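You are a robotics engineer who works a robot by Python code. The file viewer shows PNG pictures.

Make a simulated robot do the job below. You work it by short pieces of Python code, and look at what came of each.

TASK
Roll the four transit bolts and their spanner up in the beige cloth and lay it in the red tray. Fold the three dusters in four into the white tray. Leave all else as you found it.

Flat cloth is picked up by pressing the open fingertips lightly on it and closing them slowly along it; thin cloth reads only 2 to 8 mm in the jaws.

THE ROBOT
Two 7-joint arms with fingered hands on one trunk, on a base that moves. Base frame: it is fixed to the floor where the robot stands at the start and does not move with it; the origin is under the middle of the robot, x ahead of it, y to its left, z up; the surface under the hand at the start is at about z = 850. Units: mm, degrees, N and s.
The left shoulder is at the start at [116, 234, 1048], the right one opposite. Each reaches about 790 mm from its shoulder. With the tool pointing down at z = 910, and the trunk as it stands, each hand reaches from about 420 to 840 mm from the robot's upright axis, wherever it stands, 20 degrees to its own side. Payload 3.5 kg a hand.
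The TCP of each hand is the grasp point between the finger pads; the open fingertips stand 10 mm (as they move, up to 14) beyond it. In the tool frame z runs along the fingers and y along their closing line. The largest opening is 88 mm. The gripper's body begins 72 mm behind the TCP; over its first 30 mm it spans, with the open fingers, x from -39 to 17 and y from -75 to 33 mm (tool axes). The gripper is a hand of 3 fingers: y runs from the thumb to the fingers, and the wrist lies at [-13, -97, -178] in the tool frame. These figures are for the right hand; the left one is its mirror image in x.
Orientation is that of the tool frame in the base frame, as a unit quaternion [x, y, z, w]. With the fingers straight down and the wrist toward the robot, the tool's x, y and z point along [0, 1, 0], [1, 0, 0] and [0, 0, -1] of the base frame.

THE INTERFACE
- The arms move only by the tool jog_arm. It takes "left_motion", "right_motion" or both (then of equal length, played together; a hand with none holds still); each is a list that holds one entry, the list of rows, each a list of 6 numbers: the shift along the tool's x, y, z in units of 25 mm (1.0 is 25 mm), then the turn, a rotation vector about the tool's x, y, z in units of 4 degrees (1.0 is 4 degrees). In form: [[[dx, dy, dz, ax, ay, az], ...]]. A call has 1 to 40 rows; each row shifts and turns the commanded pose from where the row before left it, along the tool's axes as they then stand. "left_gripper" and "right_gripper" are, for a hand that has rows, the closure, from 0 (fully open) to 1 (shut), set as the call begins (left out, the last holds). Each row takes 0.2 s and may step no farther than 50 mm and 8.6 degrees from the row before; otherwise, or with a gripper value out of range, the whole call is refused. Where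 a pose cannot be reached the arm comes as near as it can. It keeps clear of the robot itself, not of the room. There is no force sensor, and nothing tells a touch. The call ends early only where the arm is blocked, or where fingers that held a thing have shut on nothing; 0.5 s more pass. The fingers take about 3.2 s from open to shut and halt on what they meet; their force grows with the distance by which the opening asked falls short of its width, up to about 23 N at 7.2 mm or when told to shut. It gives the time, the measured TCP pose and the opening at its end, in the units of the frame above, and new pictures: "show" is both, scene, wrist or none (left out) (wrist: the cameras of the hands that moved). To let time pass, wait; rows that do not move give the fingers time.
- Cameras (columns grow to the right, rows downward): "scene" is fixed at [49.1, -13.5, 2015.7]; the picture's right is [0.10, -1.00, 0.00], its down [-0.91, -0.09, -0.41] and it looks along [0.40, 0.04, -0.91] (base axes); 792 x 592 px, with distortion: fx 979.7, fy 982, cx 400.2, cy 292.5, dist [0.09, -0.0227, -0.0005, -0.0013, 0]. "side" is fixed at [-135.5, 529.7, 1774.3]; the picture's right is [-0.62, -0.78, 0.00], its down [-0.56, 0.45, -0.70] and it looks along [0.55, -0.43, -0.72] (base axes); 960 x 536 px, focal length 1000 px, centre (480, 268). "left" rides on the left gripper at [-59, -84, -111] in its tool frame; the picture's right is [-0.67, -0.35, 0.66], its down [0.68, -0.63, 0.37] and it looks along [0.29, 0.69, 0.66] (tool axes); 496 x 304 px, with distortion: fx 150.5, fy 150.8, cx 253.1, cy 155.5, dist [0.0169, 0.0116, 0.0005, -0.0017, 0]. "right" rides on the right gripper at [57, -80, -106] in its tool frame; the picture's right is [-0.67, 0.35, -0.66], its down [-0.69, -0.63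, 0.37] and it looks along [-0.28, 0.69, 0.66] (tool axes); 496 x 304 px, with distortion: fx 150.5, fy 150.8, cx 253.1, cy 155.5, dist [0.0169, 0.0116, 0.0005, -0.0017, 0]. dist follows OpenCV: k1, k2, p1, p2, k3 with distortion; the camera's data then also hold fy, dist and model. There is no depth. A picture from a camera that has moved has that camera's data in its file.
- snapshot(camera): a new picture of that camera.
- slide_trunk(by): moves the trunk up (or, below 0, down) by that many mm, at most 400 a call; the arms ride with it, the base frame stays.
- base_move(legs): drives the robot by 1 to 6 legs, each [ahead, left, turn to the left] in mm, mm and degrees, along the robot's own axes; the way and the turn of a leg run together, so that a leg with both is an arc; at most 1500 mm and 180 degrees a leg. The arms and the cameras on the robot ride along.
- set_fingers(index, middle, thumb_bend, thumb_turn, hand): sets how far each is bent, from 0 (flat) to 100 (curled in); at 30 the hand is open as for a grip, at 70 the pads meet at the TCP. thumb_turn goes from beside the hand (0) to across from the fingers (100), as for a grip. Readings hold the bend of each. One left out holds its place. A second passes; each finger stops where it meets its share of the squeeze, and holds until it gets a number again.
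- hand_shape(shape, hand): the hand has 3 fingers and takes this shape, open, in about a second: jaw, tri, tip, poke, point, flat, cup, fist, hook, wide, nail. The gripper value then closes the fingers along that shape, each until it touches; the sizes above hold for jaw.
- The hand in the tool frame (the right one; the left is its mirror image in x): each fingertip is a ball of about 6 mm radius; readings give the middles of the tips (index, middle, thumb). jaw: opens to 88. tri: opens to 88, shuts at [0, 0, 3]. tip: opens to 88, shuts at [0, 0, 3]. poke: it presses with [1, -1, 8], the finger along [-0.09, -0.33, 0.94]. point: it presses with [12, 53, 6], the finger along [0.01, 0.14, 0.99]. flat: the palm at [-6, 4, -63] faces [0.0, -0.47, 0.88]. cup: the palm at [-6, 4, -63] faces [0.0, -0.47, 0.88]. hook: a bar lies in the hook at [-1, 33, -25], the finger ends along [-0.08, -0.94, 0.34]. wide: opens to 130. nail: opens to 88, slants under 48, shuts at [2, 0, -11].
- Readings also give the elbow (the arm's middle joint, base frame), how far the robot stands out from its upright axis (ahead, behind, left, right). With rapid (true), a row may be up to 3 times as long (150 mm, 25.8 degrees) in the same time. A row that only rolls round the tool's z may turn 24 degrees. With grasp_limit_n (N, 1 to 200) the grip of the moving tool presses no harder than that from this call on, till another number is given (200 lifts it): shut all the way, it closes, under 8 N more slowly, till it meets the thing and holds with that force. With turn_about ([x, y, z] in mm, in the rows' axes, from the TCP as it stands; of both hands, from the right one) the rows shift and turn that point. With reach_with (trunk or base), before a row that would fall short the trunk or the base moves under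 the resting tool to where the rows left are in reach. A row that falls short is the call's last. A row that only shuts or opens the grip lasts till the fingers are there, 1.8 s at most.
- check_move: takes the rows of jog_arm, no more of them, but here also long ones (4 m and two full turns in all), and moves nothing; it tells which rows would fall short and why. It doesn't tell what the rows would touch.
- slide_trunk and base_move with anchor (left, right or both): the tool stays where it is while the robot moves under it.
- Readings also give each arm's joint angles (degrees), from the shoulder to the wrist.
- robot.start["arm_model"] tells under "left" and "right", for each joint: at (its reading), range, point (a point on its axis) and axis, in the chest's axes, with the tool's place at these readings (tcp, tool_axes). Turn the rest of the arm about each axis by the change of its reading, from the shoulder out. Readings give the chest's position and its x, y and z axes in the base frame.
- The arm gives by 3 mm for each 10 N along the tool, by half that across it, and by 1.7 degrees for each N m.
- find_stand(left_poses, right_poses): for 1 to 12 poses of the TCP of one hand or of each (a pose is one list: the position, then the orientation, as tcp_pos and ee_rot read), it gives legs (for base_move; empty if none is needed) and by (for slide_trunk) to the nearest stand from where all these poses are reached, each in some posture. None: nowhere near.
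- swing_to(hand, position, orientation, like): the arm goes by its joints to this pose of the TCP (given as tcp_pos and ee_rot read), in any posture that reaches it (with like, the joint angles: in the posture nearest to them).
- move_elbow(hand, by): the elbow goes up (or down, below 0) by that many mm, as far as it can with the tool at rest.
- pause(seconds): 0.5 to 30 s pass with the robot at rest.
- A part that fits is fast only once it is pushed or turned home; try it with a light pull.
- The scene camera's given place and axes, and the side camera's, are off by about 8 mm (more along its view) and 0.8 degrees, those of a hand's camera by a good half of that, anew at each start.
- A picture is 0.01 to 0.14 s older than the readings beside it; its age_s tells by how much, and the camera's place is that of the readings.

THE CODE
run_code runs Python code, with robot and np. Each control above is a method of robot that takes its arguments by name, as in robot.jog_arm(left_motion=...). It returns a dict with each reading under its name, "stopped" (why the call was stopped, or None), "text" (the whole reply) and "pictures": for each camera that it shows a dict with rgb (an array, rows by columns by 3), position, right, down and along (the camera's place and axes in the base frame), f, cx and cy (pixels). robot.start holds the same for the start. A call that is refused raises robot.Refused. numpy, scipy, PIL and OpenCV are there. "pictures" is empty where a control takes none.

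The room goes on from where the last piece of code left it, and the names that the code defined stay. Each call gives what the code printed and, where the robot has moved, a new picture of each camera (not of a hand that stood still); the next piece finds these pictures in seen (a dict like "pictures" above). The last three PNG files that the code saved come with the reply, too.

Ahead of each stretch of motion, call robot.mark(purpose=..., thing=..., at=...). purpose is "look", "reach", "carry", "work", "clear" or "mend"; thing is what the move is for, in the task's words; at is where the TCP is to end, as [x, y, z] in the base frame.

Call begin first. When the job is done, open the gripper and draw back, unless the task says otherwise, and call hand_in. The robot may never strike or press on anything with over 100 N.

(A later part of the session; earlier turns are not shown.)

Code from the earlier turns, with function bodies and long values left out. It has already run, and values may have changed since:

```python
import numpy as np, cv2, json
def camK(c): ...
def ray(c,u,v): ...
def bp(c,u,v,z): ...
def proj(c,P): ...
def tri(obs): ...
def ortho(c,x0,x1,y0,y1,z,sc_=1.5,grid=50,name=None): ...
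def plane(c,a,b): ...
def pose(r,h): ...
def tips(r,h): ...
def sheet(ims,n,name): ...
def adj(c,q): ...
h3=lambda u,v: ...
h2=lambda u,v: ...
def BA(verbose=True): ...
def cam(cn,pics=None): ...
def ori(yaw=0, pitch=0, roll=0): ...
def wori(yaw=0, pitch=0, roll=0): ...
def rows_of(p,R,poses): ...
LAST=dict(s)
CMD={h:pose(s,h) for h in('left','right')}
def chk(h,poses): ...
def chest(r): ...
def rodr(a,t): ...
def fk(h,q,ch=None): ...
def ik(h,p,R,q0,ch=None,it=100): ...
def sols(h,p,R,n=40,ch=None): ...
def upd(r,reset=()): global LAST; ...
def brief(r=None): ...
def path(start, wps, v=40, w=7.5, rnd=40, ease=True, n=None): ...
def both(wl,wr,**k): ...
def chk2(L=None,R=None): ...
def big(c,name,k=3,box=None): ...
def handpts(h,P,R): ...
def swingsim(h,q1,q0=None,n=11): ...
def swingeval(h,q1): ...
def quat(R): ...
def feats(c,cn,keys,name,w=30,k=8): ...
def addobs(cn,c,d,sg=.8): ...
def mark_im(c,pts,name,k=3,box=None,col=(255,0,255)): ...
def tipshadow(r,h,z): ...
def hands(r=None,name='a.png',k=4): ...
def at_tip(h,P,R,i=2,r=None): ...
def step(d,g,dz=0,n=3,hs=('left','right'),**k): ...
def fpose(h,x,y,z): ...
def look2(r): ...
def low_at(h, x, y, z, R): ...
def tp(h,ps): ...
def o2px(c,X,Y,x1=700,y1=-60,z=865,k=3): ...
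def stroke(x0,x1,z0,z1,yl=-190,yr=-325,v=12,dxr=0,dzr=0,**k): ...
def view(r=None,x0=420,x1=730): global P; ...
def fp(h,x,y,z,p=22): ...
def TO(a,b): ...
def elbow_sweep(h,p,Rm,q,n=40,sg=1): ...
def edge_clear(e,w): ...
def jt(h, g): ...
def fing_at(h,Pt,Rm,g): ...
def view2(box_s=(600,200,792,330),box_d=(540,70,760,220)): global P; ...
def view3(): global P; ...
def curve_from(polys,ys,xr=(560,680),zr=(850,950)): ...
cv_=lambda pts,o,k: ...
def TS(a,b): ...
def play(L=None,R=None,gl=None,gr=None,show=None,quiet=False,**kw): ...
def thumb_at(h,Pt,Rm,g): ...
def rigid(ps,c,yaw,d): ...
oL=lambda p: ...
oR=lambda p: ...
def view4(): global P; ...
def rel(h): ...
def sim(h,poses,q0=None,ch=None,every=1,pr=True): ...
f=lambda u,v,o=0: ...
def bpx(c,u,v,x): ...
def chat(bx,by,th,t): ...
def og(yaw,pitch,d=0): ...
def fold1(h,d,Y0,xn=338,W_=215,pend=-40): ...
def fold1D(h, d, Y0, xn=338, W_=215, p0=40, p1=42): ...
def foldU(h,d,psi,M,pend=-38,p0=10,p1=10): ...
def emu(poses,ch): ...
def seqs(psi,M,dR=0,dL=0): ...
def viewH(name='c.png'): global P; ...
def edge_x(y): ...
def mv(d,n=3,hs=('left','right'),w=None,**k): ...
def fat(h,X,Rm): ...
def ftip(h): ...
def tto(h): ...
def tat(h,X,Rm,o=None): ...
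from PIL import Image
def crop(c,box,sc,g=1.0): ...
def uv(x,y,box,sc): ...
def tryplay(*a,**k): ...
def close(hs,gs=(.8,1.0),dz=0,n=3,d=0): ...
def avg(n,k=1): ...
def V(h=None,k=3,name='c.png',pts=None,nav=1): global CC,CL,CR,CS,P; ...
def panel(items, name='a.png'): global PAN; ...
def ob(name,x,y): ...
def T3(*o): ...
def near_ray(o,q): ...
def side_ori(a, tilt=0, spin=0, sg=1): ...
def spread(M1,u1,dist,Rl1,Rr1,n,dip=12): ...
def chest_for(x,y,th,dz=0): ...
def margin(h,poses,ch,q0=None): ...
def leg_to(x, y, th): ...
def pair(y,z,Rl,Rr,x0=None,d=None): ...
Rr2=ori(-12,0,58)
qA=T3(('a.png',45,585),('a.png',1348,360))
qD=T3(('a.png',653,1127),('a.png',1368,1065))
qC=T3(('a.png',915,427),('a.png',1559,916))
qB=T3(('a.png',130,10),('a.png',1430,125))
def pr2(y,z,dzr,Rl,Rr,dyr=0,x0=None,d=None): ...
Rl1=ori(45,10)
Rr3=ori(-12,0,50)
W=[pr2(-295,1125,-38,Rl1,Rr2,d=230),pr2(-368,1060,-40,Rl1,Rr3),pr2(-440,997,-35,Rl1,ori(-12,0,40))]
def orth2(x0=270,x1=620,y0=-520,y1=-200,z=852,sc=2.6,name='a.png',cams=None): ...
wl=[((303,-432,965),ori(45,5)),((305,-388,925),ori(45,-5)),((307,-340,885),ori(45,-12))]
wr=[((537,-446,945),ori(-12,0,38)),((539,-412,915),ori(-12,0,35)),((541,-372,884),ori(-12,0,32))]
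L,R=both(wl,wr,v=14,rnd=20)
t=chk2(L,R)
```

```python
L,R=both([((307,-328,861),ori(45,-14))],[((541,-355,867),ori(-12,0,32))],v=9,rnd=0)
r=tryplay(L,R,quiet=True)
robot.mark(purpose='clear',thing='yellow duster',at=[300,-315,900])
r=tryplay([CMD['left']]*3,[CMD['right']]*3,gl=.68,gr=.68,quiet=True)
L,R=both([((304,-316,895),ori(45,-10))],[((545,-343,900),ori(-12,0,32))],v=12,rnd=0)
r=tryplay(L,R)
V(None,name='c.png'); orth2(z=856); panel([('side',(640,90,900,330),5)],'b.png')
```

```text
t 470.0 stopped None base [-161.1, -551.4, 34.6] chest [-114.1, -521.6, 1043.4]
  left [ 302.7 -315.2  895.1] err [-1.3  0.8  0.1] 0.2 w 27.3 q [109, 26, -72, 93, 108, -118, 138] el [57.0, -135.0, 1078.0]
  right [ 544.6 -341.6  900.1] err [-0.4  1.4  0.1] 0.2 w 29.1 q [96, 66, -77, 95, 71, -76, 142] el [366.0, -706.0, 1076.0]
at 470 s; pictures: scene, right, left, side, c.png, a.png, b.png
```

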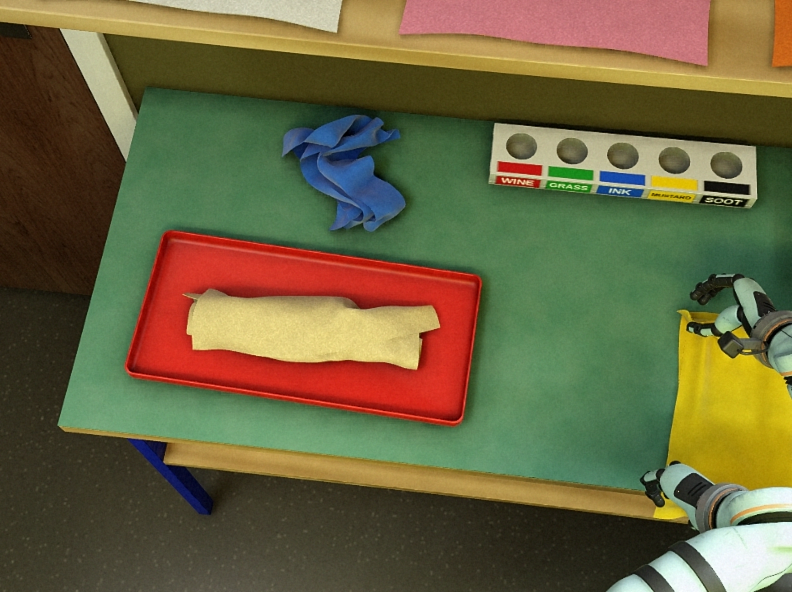

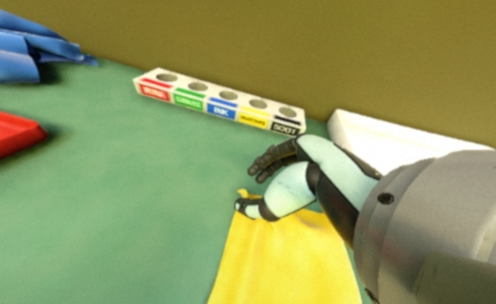

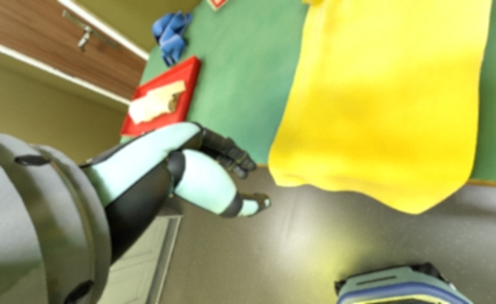

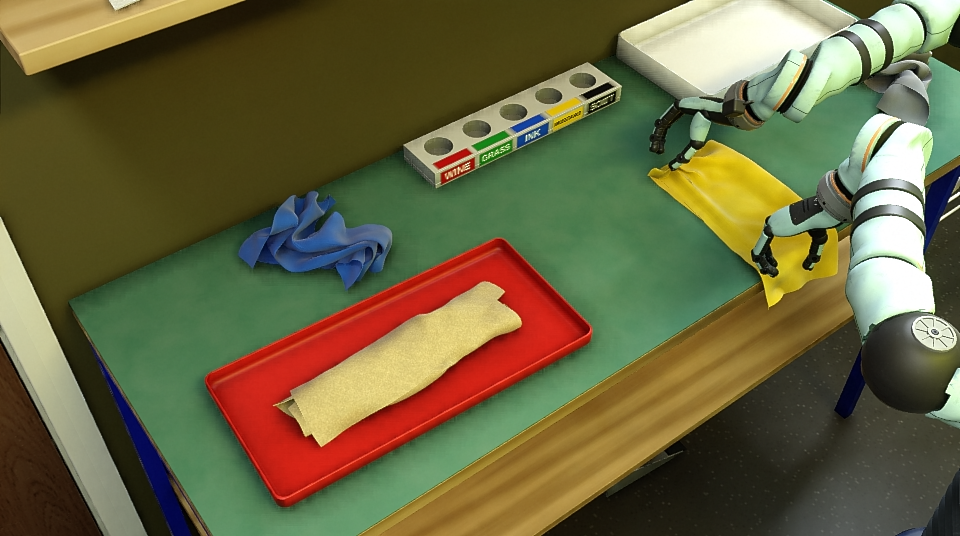

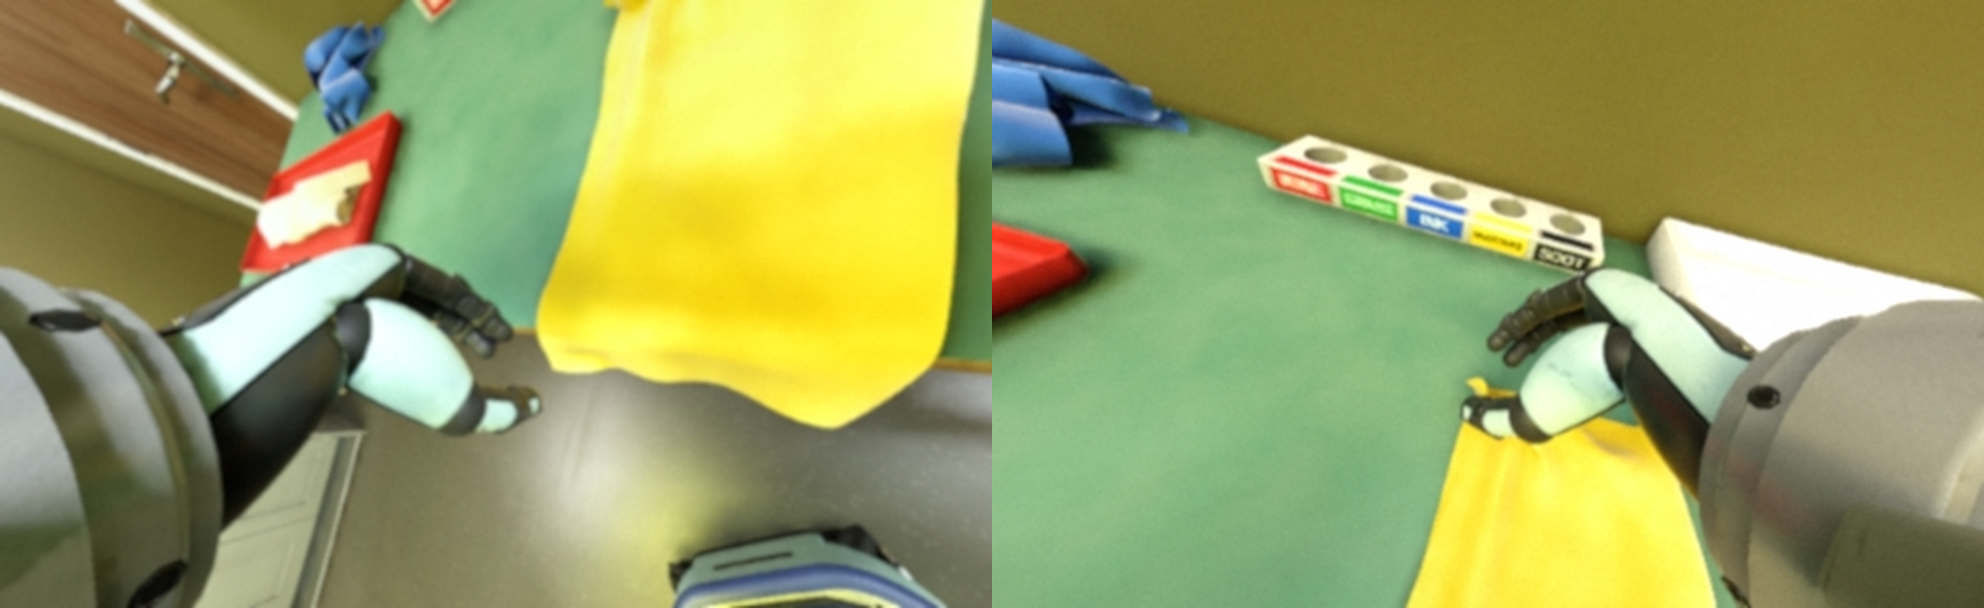

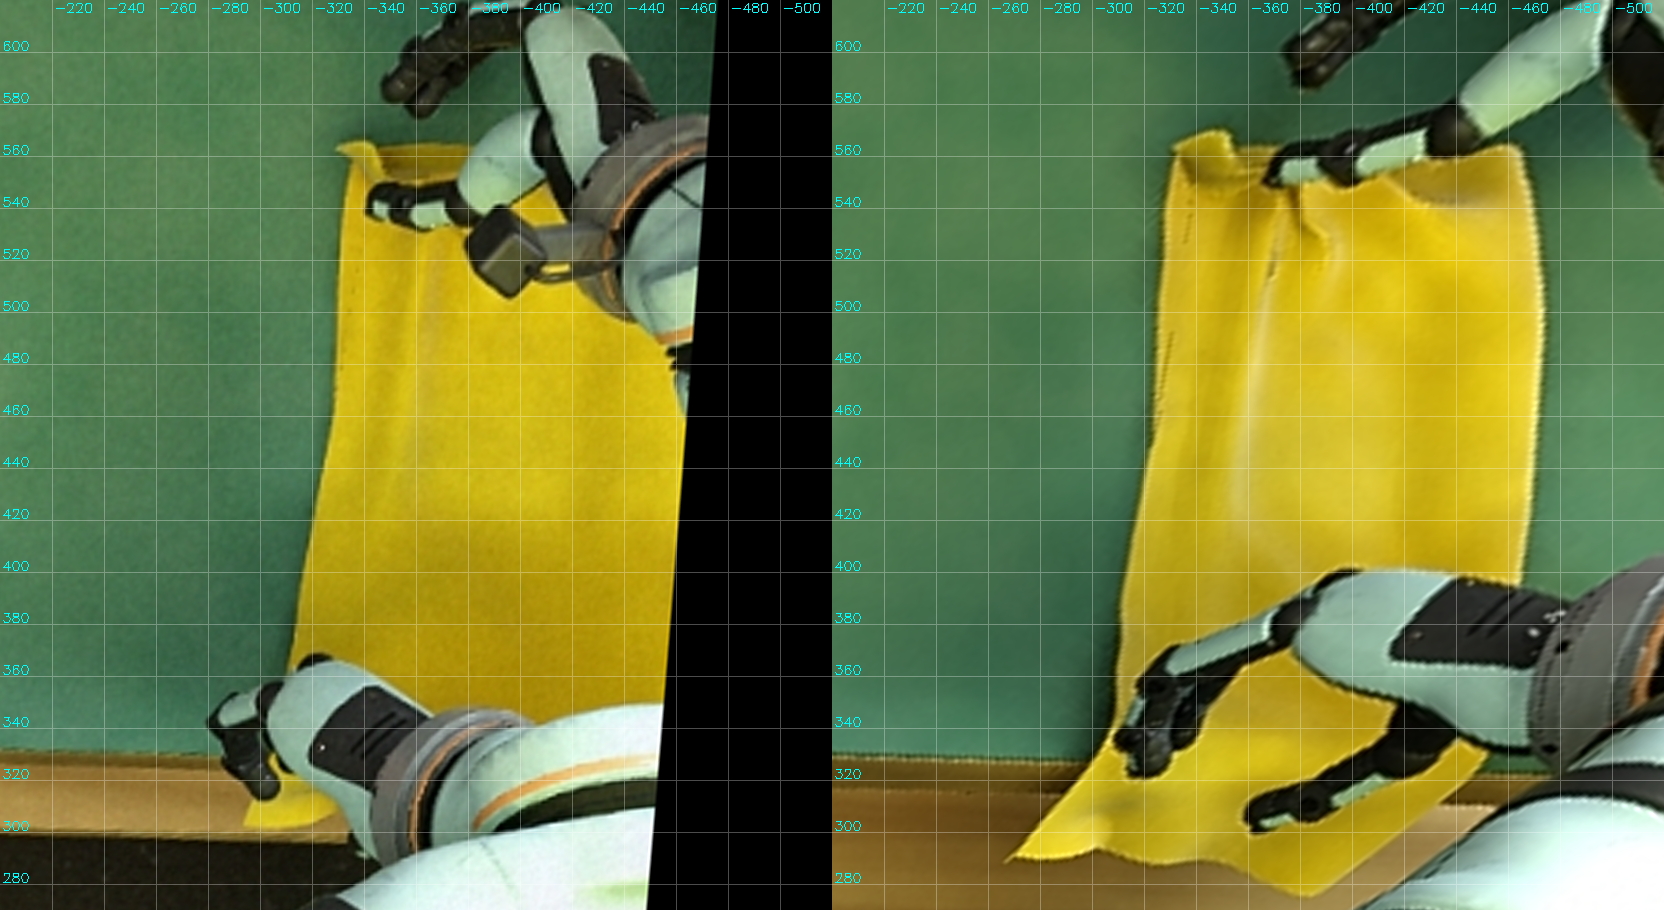

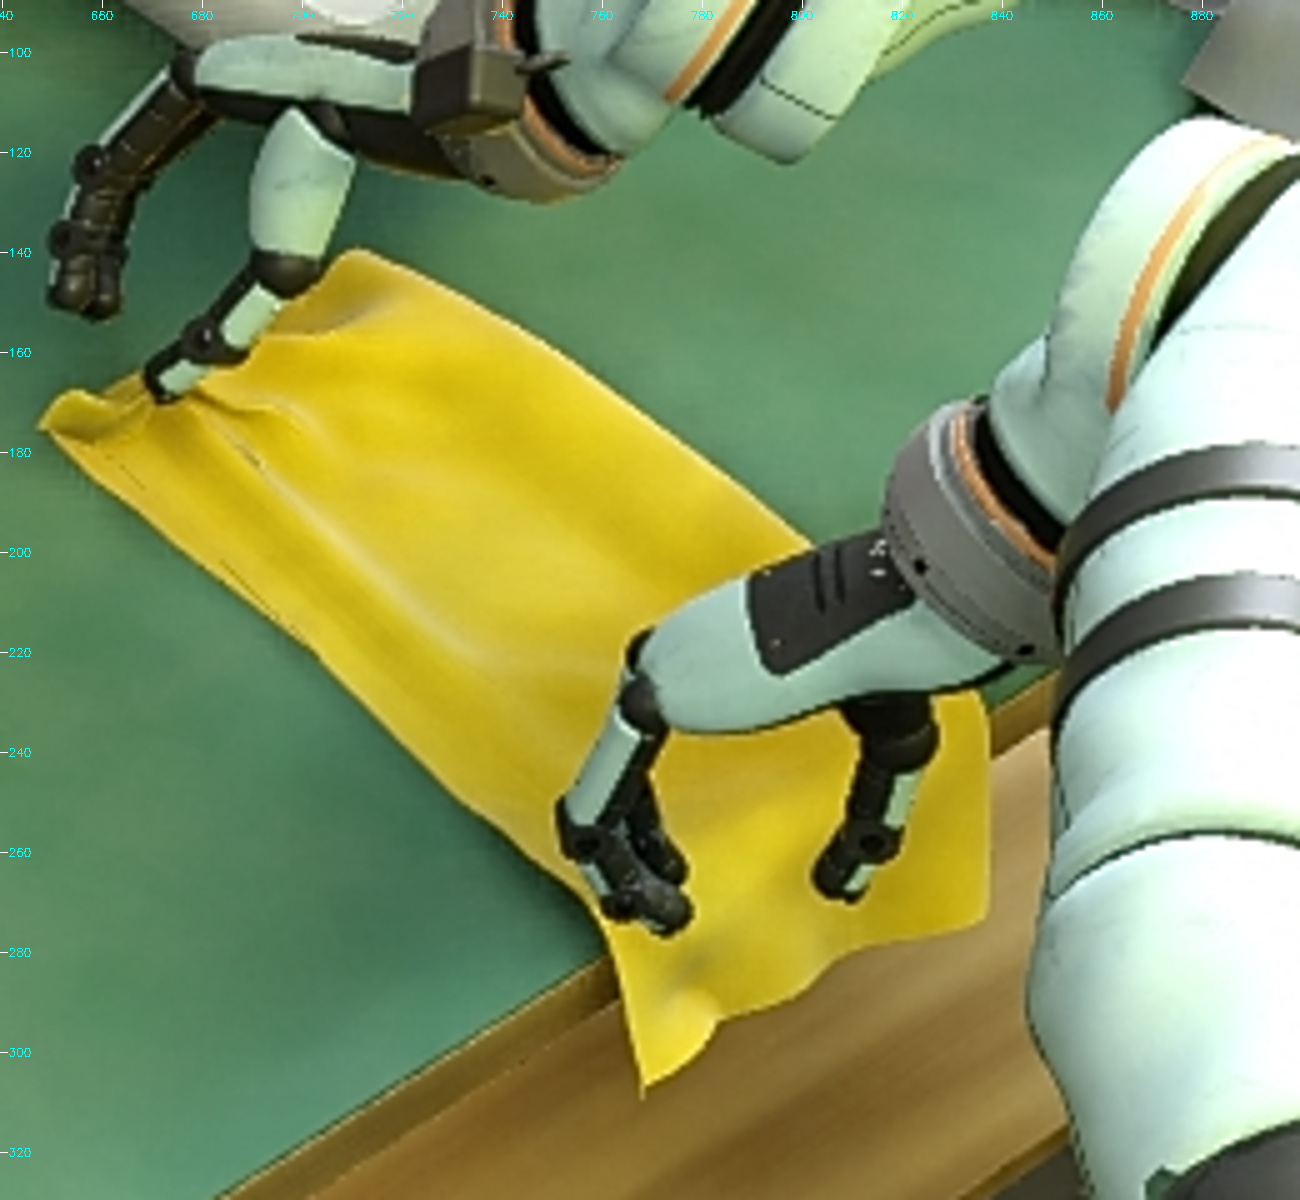

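```python
panel([('side',(740,210,860,320),6),('left',(250,140,496,230),4)],'a.png')
yc=-380
def F2poses(yaw=-5,pp=70):
    W=[((262,yc+4,835),ori(yaw,pp)),((308,yc,845),ori(yaw,pp)),((285,yc,930),ori(yaw,55)),((300,yc,990),ori(yaw,25)),((375,yc,950),ori(yaw,0)),((430,yc-8,875),ori(yaw,-22))]
    return path(W[0],W[1:],v=40)
for th,yaw in ((0,-5),(15,0),(25,5)):
  for x in (-200,-260,-320):
    print(th,x,[(y,margin('right',F2poses(yaw),chest_for(x,y,th),[40,60,-20,130,40,-10,60])) for y in (-250,-350,-450,-550)])
```

```text
0 -200 [(-250, (0, np.float64(0.038))), (-350, (1, np.float64(0.001))), (-450, (1, np.float64(0.001))), (-550, (0, np.float64(0.126)))]
0 -260 [(-250, (1, np.float64(0.001))), (-350, (1, np.float64(0.001))), (-450, (0, np.float64(0.115))), (-550, (0, np.float64(0.305)))]
0 -320 [(-250, (1, np.float64(0.099))), (-350, (2, np.float64(0.192))), (-450, (1, np.float64(0.314))), (-550, (1, np.float64(0.492)))]
15 -200 [(-250, (0, np.float64(0.675))), (-350, (0, np.float64(0.111))), (-450, (1, np.float64(0.001))), (-550, (1, np.float64(0.001)))]
15 -260 [(-250, (0, np.float64(0.199))), (-350, (2, np.float64(0.001))), (-450, (1, np.float64(0.001))), (-550, (1, np.float64(0.055)))]
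15 -320 [(-250, (6, np.float64(0.001))), (-350, (3, np.float64(0.001))), (-450, (2, np.float64(0.065))), (-550, (0, np.float64(0.24)))]
25 -200 [(-250, (0, np.float64(0.814))), (-350, (0, np.float64(0.509))), (-450, (1, np.float64(0.001))), (-550, (1, np.float64(0.001)))]
25 -260 [(-250, (0, np.float64(0.401))), (-350, (0, np.float64(0.226))), (-450, (2, np.float64(0.001))), (-550, (2, np.float64(0.001)))]
25 -320 [(-250, (0, np.float64(0.027))), (-350, (3, np.float64(0.001))), (-450, (3, np.float64(0.001))), (-550, (1, np.float64(0.124)))]
at 470 s; pictures: a.png
```

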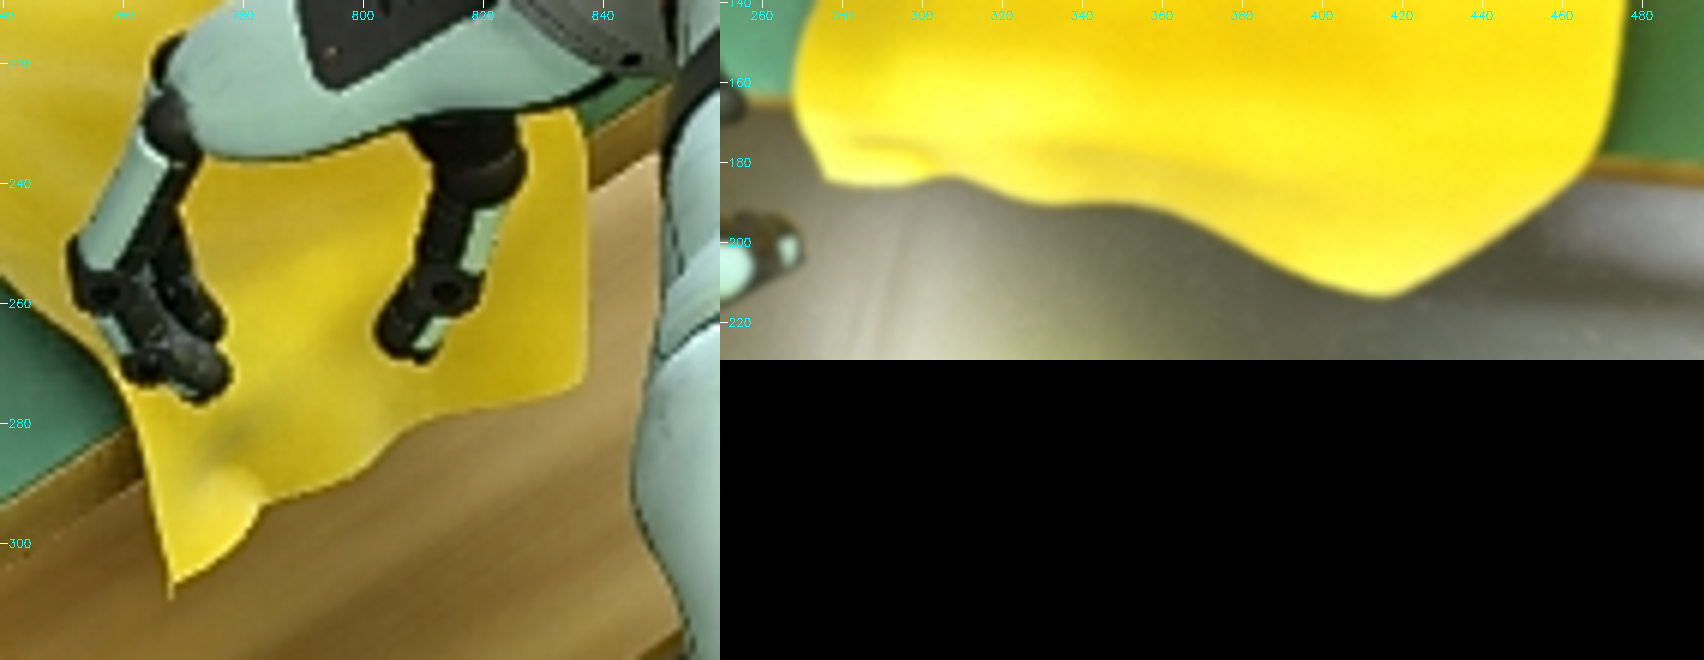

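```python
for a,b in (((585,380),(1390,293)),((400,430),(1150,207)),((360,470),(1050,205)),((263,503),(950,177)),((175,582),(825,180))): T3(('a.png',*a),('a.png',*b))
for th,x,y,yaw in ((15,-260,-400,0),(0,-240,-300,-5),(35,-200,-600,5)):
    print(th,x,y); o=sim('right',F2poses(yaw),q0=[40,60,-20,130,40,-10,60],ch=chest_for(x,y,th),every=4)
```

```text
[ 299.5 -438.9  802.2] [0.5 0.5]
[ 313.7 -394.1  802.1] [1.4 1.4]
[ 309.2 -370.5  808.8] [0.3 0.3]
[ 314.  -342.   812.9] [0.4 0.4]
[ 307.2 -301.6  820.7] [0.1 0.1]
15 -260 -400
  r [ 283 -378  840] e 0.000 [  7 -12 -22 114 -97 -36  89] el [-149 -546  740] wr [  83 -391  809]
  r [ 289 -380  947] e 0.000 [ 31 -20 -17 132 -29 -80  34] el [ -61 -467  769] wr [  94 -393 1000]
  r [ 326 -380  976] e 0.000 [  67  -21   11  117    2 -130   45] el [  52 -403  863] wr [ 182 -393 1119]
  r [ 409 -385  904] e 0.000 [  94  -19   57   79  -13 -121   34] el [ 103 -381  964] wr [ 355 -398 1100]
  r [ 430 -388  875] e 0.000 [ 100  -12   70   62  -21 -116   33] el [ 132 -399  994] wr [ 407 -401 1076]
0 -240 -300
  r [ 283 -378  840] e 0.000 [   4  -15  -22  115 -104  -22   89] el [-186 -453  747] wr [  83 -373  809]
  r [ 289 -380  947] e 0.000 [ 30 -21 -20 133 -21 -78  29] el [ -73 -413  768] wr [  93 -376 1000]
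  r [ 326 -380  976] e 0.000 [  66  -22    5  116   11 -133   48] el [  56 -381  861] wr [ 182 -380 1119]
  r [ 409 -385  904] e 0.000 [  92  -21   46   74   -2 -125   39] el [ 107 -368  956] wr [ 355 -393 1100]
  r [ 430 -388  875] e 0.000 [ 102  -16   68   54  -20 -114   34] el [ 129 -380 1001] wr [ 406 -399 1076]
35 -200 -600
  r [ 283 -378  840] e 0.000 [ 17 -11 -32 103 -90 -71  96] el [ -12 -670  741] wr [  85 -408  809]
  r [ 289 -380  947] e 0.001 [ 36 -21 -26 121 -48 -94  57] el [  19 -577  779] wr [  96 -410 1000]
  r [ 326 -380  976] e 0.000 [  67  -22    3  113   -7 -137   63] el [  89 -495  863] wr [ 184 -405 1119]
  r [ 409 -385  904] e 0.000 [  89  -21   50   87  -12 -129   50] el [ 124 -462  942] wr [ 357 -402 1100]
  r [ 430 -388  875] e 0.000 [  98  -18   70   75  -24 -120   42] el [ 143 -457  978] wr [ 408 -403 1076]
at 470 s; pictures: none, as the robot has not moved
```

```python
yc=-372; gO=.45
Rs1=ori(-3,80)
A0=thumb_at('left',(262,yc+3,790),Rs1,gO); A1=thumb_at('left',(318,yc,792),Rs1,gO); A2=thumb_at('left',(305,yc,840),ori(-3,72),gO)
print(A0[0],A1[0],A2[0])
Lap=path(CMD['left'],[((255,-335,890),ori(20,30)),A0],v=25)
Lsc=path(A0,[A1,A2],v=16,rnd=12)
Lf=path((np.array([303,yc,848.]),ori(-3,72)),[((275,yc+2,905),ori(-3,60)),((245,yc+5,970),ori(-3,35)),((300,yc,985),ori(-3,15)),((375,yc-6,950),ori(-3,0)),((418,yc-10,875),ori(-3,-8))],v=30)
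Rw=path(CMD['right'],[((540,-400,960),ori(0,0,25)),((470,-600,1000),ori(35,15,0))],v=30)
print(len(Lap),len(Lsc),len(Lf)); print(chk2(Lap+Lsc,Rw)[:600]); print(chk2(Lap[::3]+[Lap[-1]]+Lsc[1::2]+Lf)[:600]); o=sim('left',Lap+Lsc+Lf,every=4)
```

```text
[ 264.8 -369.1  820.2] [ 320.8 -372.1  822.2] [ 311.9 -372.4  869.5]
15 8 15
every row is in reach
every row is in reach
  l [ 300 -318  895] e 0.000 [ 108   27  -72   96  104 -118  138] el [  56 -133 1074] wr [ 234 -358 1082]
  l [ 269 -330  891] e 0.000 [ 105   31  -79  122   76 -121  147] el [  41 -110 1059] wr [ 128 -382 1028]
  l [ 258 -345  869] e 0.000 [  98   30  -97  130   34 -123  153] el [  34 -104 1015] wr [  65 -375  926]
  l [ 263 -364  831] e 0.000 [  90   24 -115  114  -10 -122  164] el [  31 -120  957] wr [  64 -354  793]
  l [ 289 -370  821] e 0.000 [  87   21 -114  101  -22 -117  167] el [  31 -133  935] wr [  98 -348  757]
  l [ 315 -372  852] e 0.000 [  96   22 -114  105  -12 -113  166] el [  50 -136  984] wr [ 119 -349  804]
  l [ 283 -371  889] e 0.000 [ 108   28 -114  123    6 -113  163] el [  50 -121 1058] wr [  81 -347  883]
  l [ 256 -368  967] e 0.000 [ 143   40 -112  135   40  -74  149] el [ -14 -147 1247] wr [  77 -346 1060]
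  l [ 340 -375  966] e 0.000 [ 158   23 -125   97  101  -24   81] el [   3 -253 1284] wr [ 223 -356 1131]
  l [ 413 -382  884] e 0.000 [ 133    9 -113   58  131  -49   48] el [  86 -257 1157] wr [ 339 -365 1072]
  l [ 418 -382  875] e 0.000 [ 131    7 -113   54  132  -51   46] el [  91 -262 1143] wr [ 347 -366 1065]
at 470 s; pictures: scene, side
```

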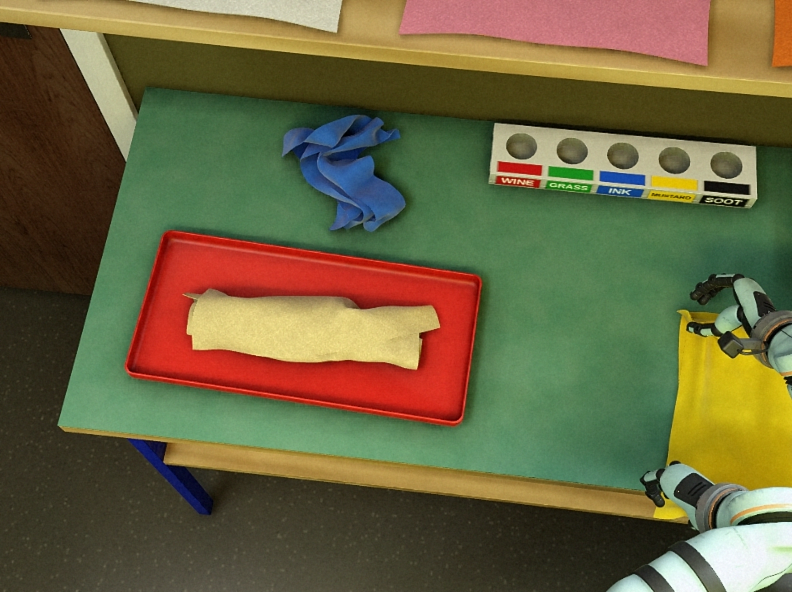

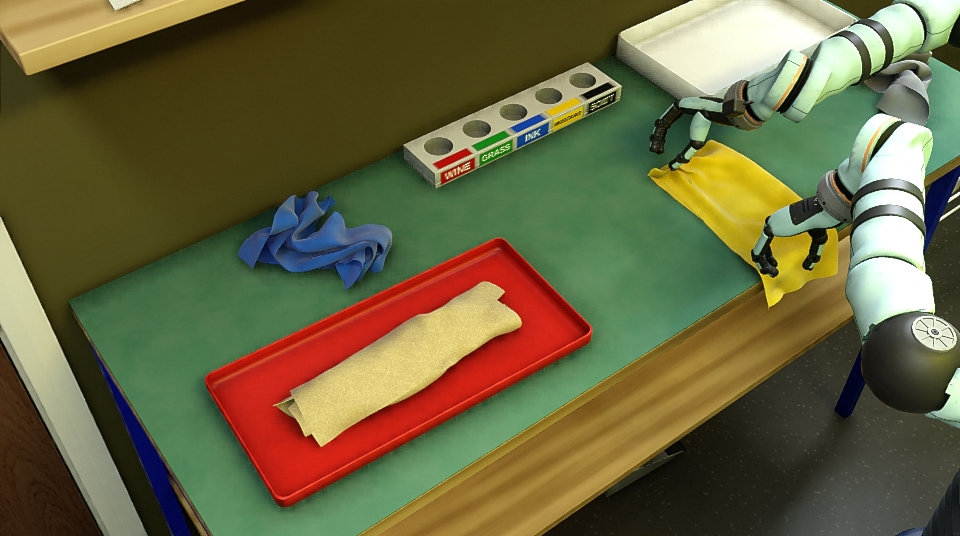

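```python
gO=.25
A0=thumb_at('left',(270,yc+2,790),Rs1,gO); A1=thumb_at('left',(318,yc,791),Rs1,gO)
Lap=path(CMD['left'],[((250,-335,890),ori(20,30)),A0,A1],v=25,rnd=25)
Rw=path(CMD['right'],[((540,-400,960),ori(0,0,25)),((450,-590,1000),ori(45,10,0))],v=30)
t=chk2(Lap,Rw); print(len(Lap),t[:300])
if 'every row' in t:
    robot.mark(purpose='reach',thing='near end of the yellow duster',at=A1[0].round().tolist())
    r=tryplay(Lap,Rw,gl=gO); print(tips(r,'left').round(1))
    V(None,name='c.png'); panel([('side',(640,120,900,360),4),('left',(170,60,430,304),3)],'b.png')
```

```text
17 every row is in reach
t 474.7 stopped None base [-161.1, -551.4, 34.6] chest [-115.0, -522.9, 1043.7]
  left [ 321.6 -371.9  829.4] err [-0.7  0.3 -0.4] 0.3 w 68.4 q [81, 22, -103, 96, -35, -100, 157] el [14.0, -129.0, 912.0]
  right [ 449.4 -588.2  999.9] err [-0.6  1.8 -0.1] 0.4 w 29.1 q [95, 122, -70, 126, 109, -52, 38] el [206.0, -928.0, 1152.0]
[[ 332.3 -376.6  867.3]
 [ 331.8 -363.4  867.7]
 [ 318.1 -371.2  789.4]]
at 475 s; pictures: scene, right, left, side, c.png, b.png
```

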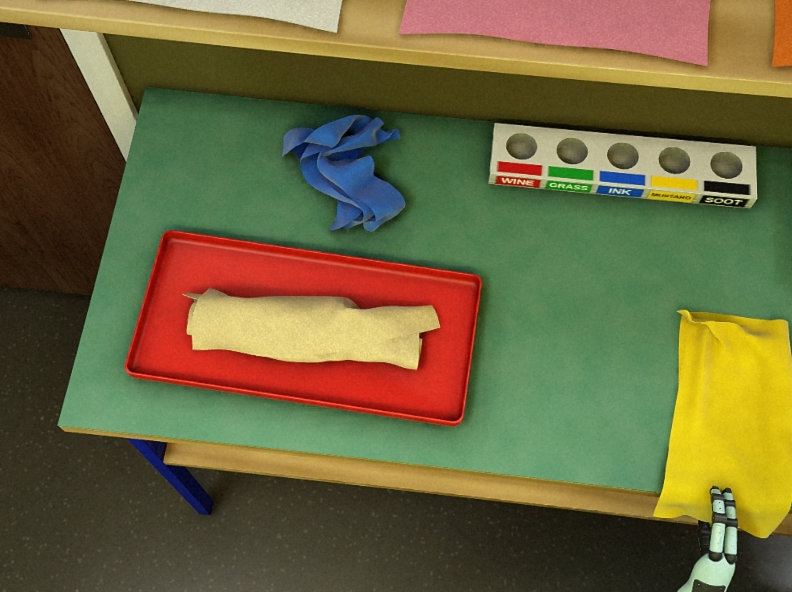

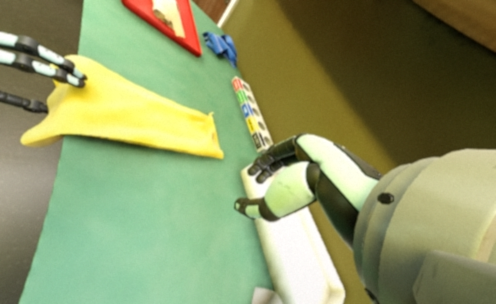

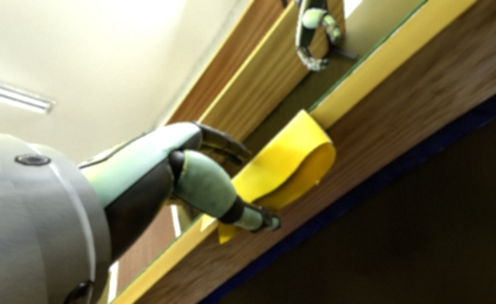

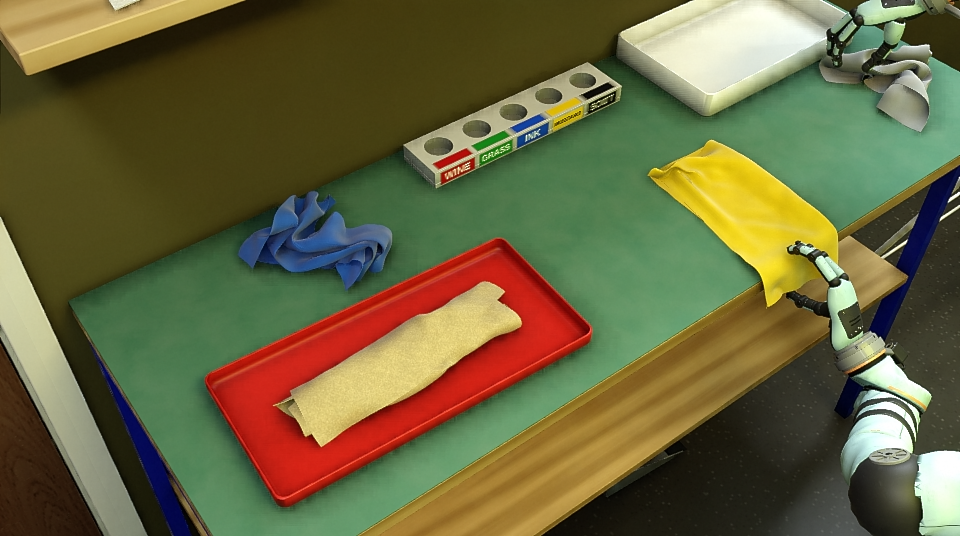

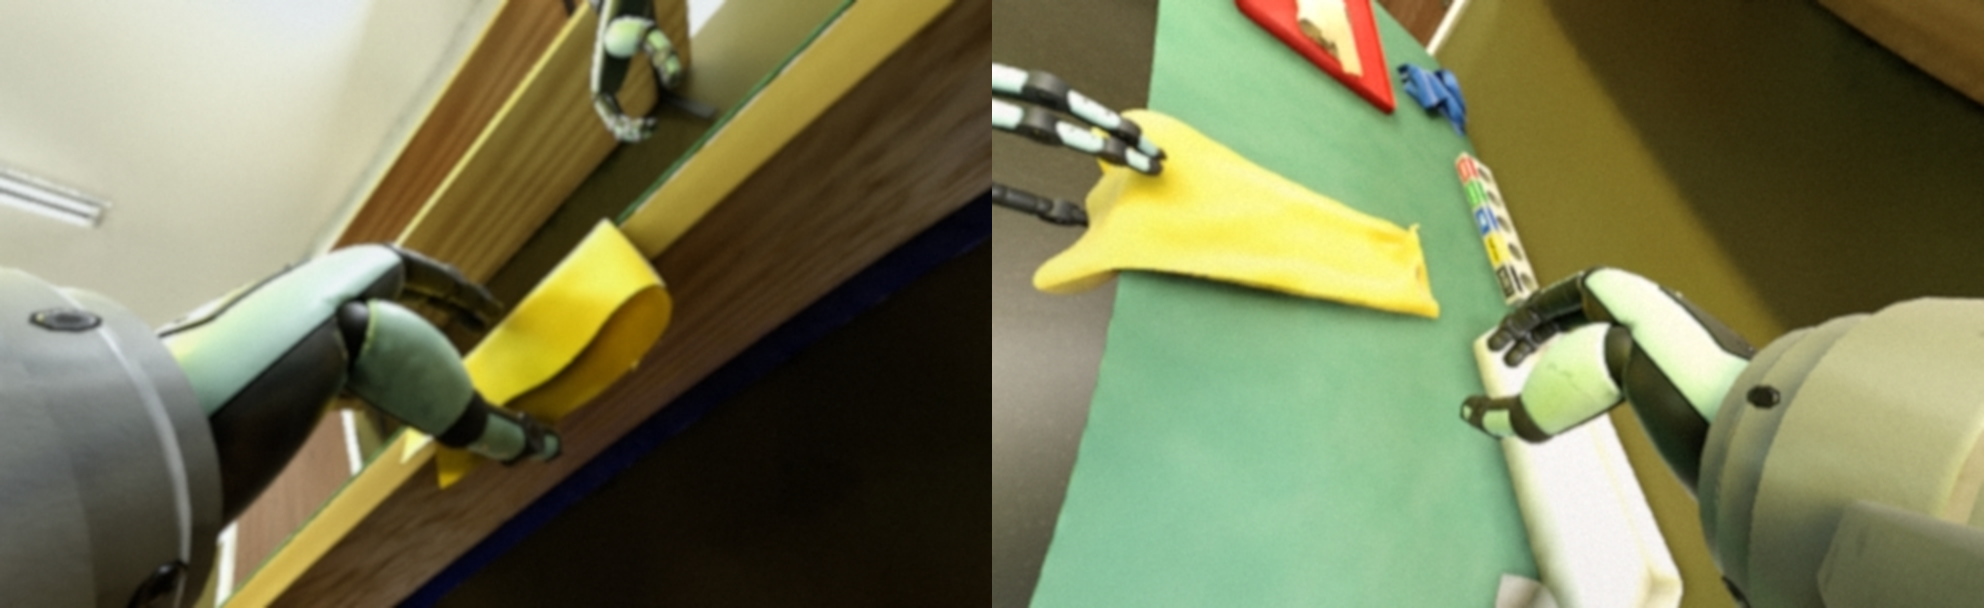

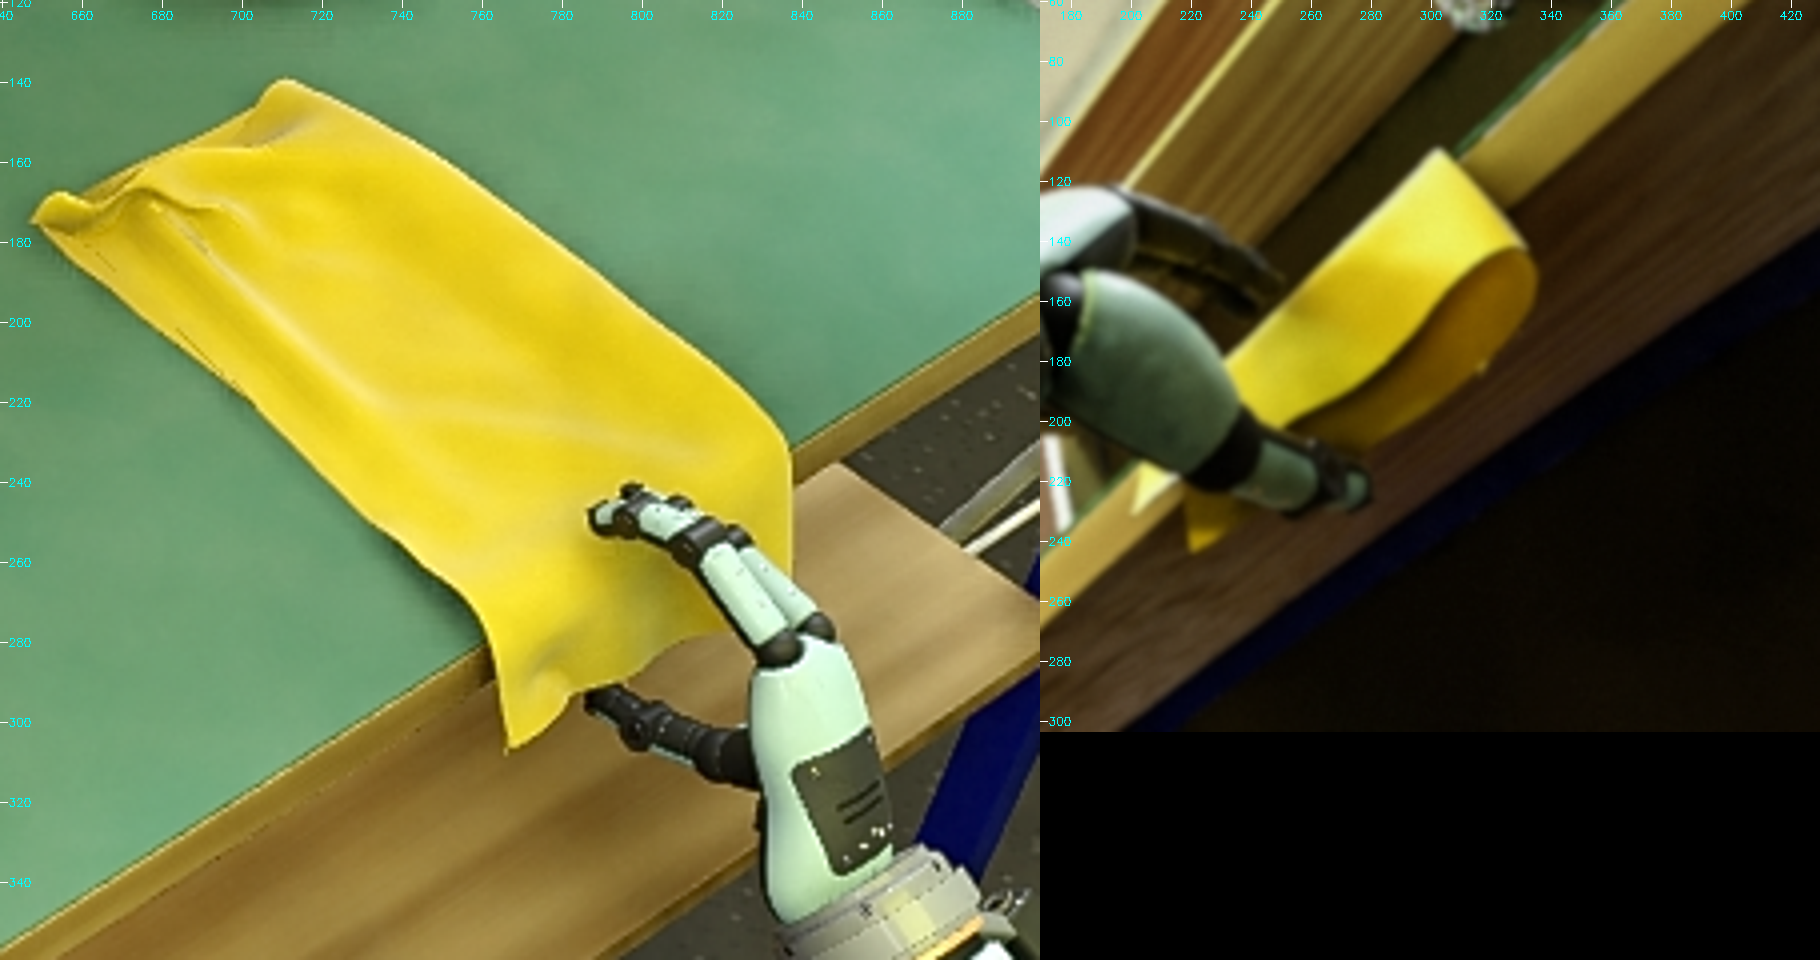

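```python
print(CL['position'])
for uvv in ((280,208),(300,196),(318,184),(335,155),(260,196),(285,186),(221,243),(202,230)):
    print(uvv,[bpx(CL,*uvv,x).round().tolist() for x in (305,315,325,335)])
for uvv in ((326,127),(380,75),(312,113),(360,68)): print('face',uvv,bpx(CL,*uvv,328).round())
for uvv in ((400,145),(330,195)): print('apron',uvv,bp(CL,*uvv,825).round())
```

```text
[ 198.3 -425.3  765.1]
(280, 208) [[305.0, -387.0, 792.0], [315.0, -384.0, 794.0], [325.0, -380.0, 797.0], [335.0, -377.0, 799.0]]
(300, 196) [[305.0, -404.0, 790.0], [315.0, -402.0, 792.0], [325.0, -400.0, 794.0], [335.0, -398.0, 797.0]]
(318, 184) [[305.0, -419.0, 789.0], [315.0, -418.0, 791.0], [325.0, -417.0, 793.0], [335.0, -417.0, 795.0]]
(335, 155) [[305.0, -439.0, 796.0], [315.0, -440.0, 799.0], [325.0, -442.0, 802.0], [335.0, -443.0, 805.0]]
(260, 196) [[305.0, -379.0, 808.0], [315.0, -374.0, 812.0], [325.0, -370.0, 816.0], [335.0, -365.0, 820.0]]
(285, 186) [[305.0, -400.0, 802.0], [315.0, -397.0, 805.0], [325.0, -395.0, 808.0], [335.0, -393.0, 812.0]]
(221, 243) [[305.0, -327.0, 799.0], [315.0, -317.0, 802.0], [325.0, -308.0, 805.0], [335.0, -299.0, 809.0]]
(202, 230) [[305.0, -310.0, 820.0], [315.0, -299.0, 825.0], [325.0, -288.0, 830.0], [335.0, -277.0, 835.0]]
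face (326, 127) [ 328. -454.  826.]
face (380, 75) [ 328. -507.  830.]
face (312, 113) [ 328. -456.  846.]
face (360, 68) [ 328. -506.  847.]
apron (400, 145) [ 647. -590.  825.]
apron (330, 195) [ 646. -402.  825.]
at 475 s; pictures: none, as the robot has not moved
```

```python
robot.mark(purpose='reach',thing='near end of the yellow duster',at=[304,yc,850])
W=[thumb_at('left',(320,yc,780),Rs1,0),thumb_at('left',(341,yc,781),Rs1,0),thumb_at('left',(341,yc,811),Rs1,0),thumb_at('left',(316,yc,816),Rs1,0)]
L=path(CMD['left'],W,v=14,rnd=10)
r=tryplay(L,None,gl=0,quiet=True); print(tips(r,'left').round(1))
G=thumb_at('left',(303,yc,838),ori(-3,78),.62)
r=tryplay(path(CMD['left'],[G],n=10),None,gl=.62,quiet=True); print(tips(r,'left').round(1))
V(None,name='c.png'); panel([('side',(700,200,900,360),4),('left',(170,60,430,304),3),('right',(0,20,130,170),3)],'b.png')
```

```text
[[ 332.6 -376.7  913.5]
 [ 333.9 -363.1  914.7]
 [ 313.6 -371.2  817. ]]
[[ 311.6 -377.1  881.9]
 [ 313.8 -363.6  882.3]
 [ 302.8 -372.1  837. ]]
at 479 s; pictures: scene, left, side, c.png, b.png
```

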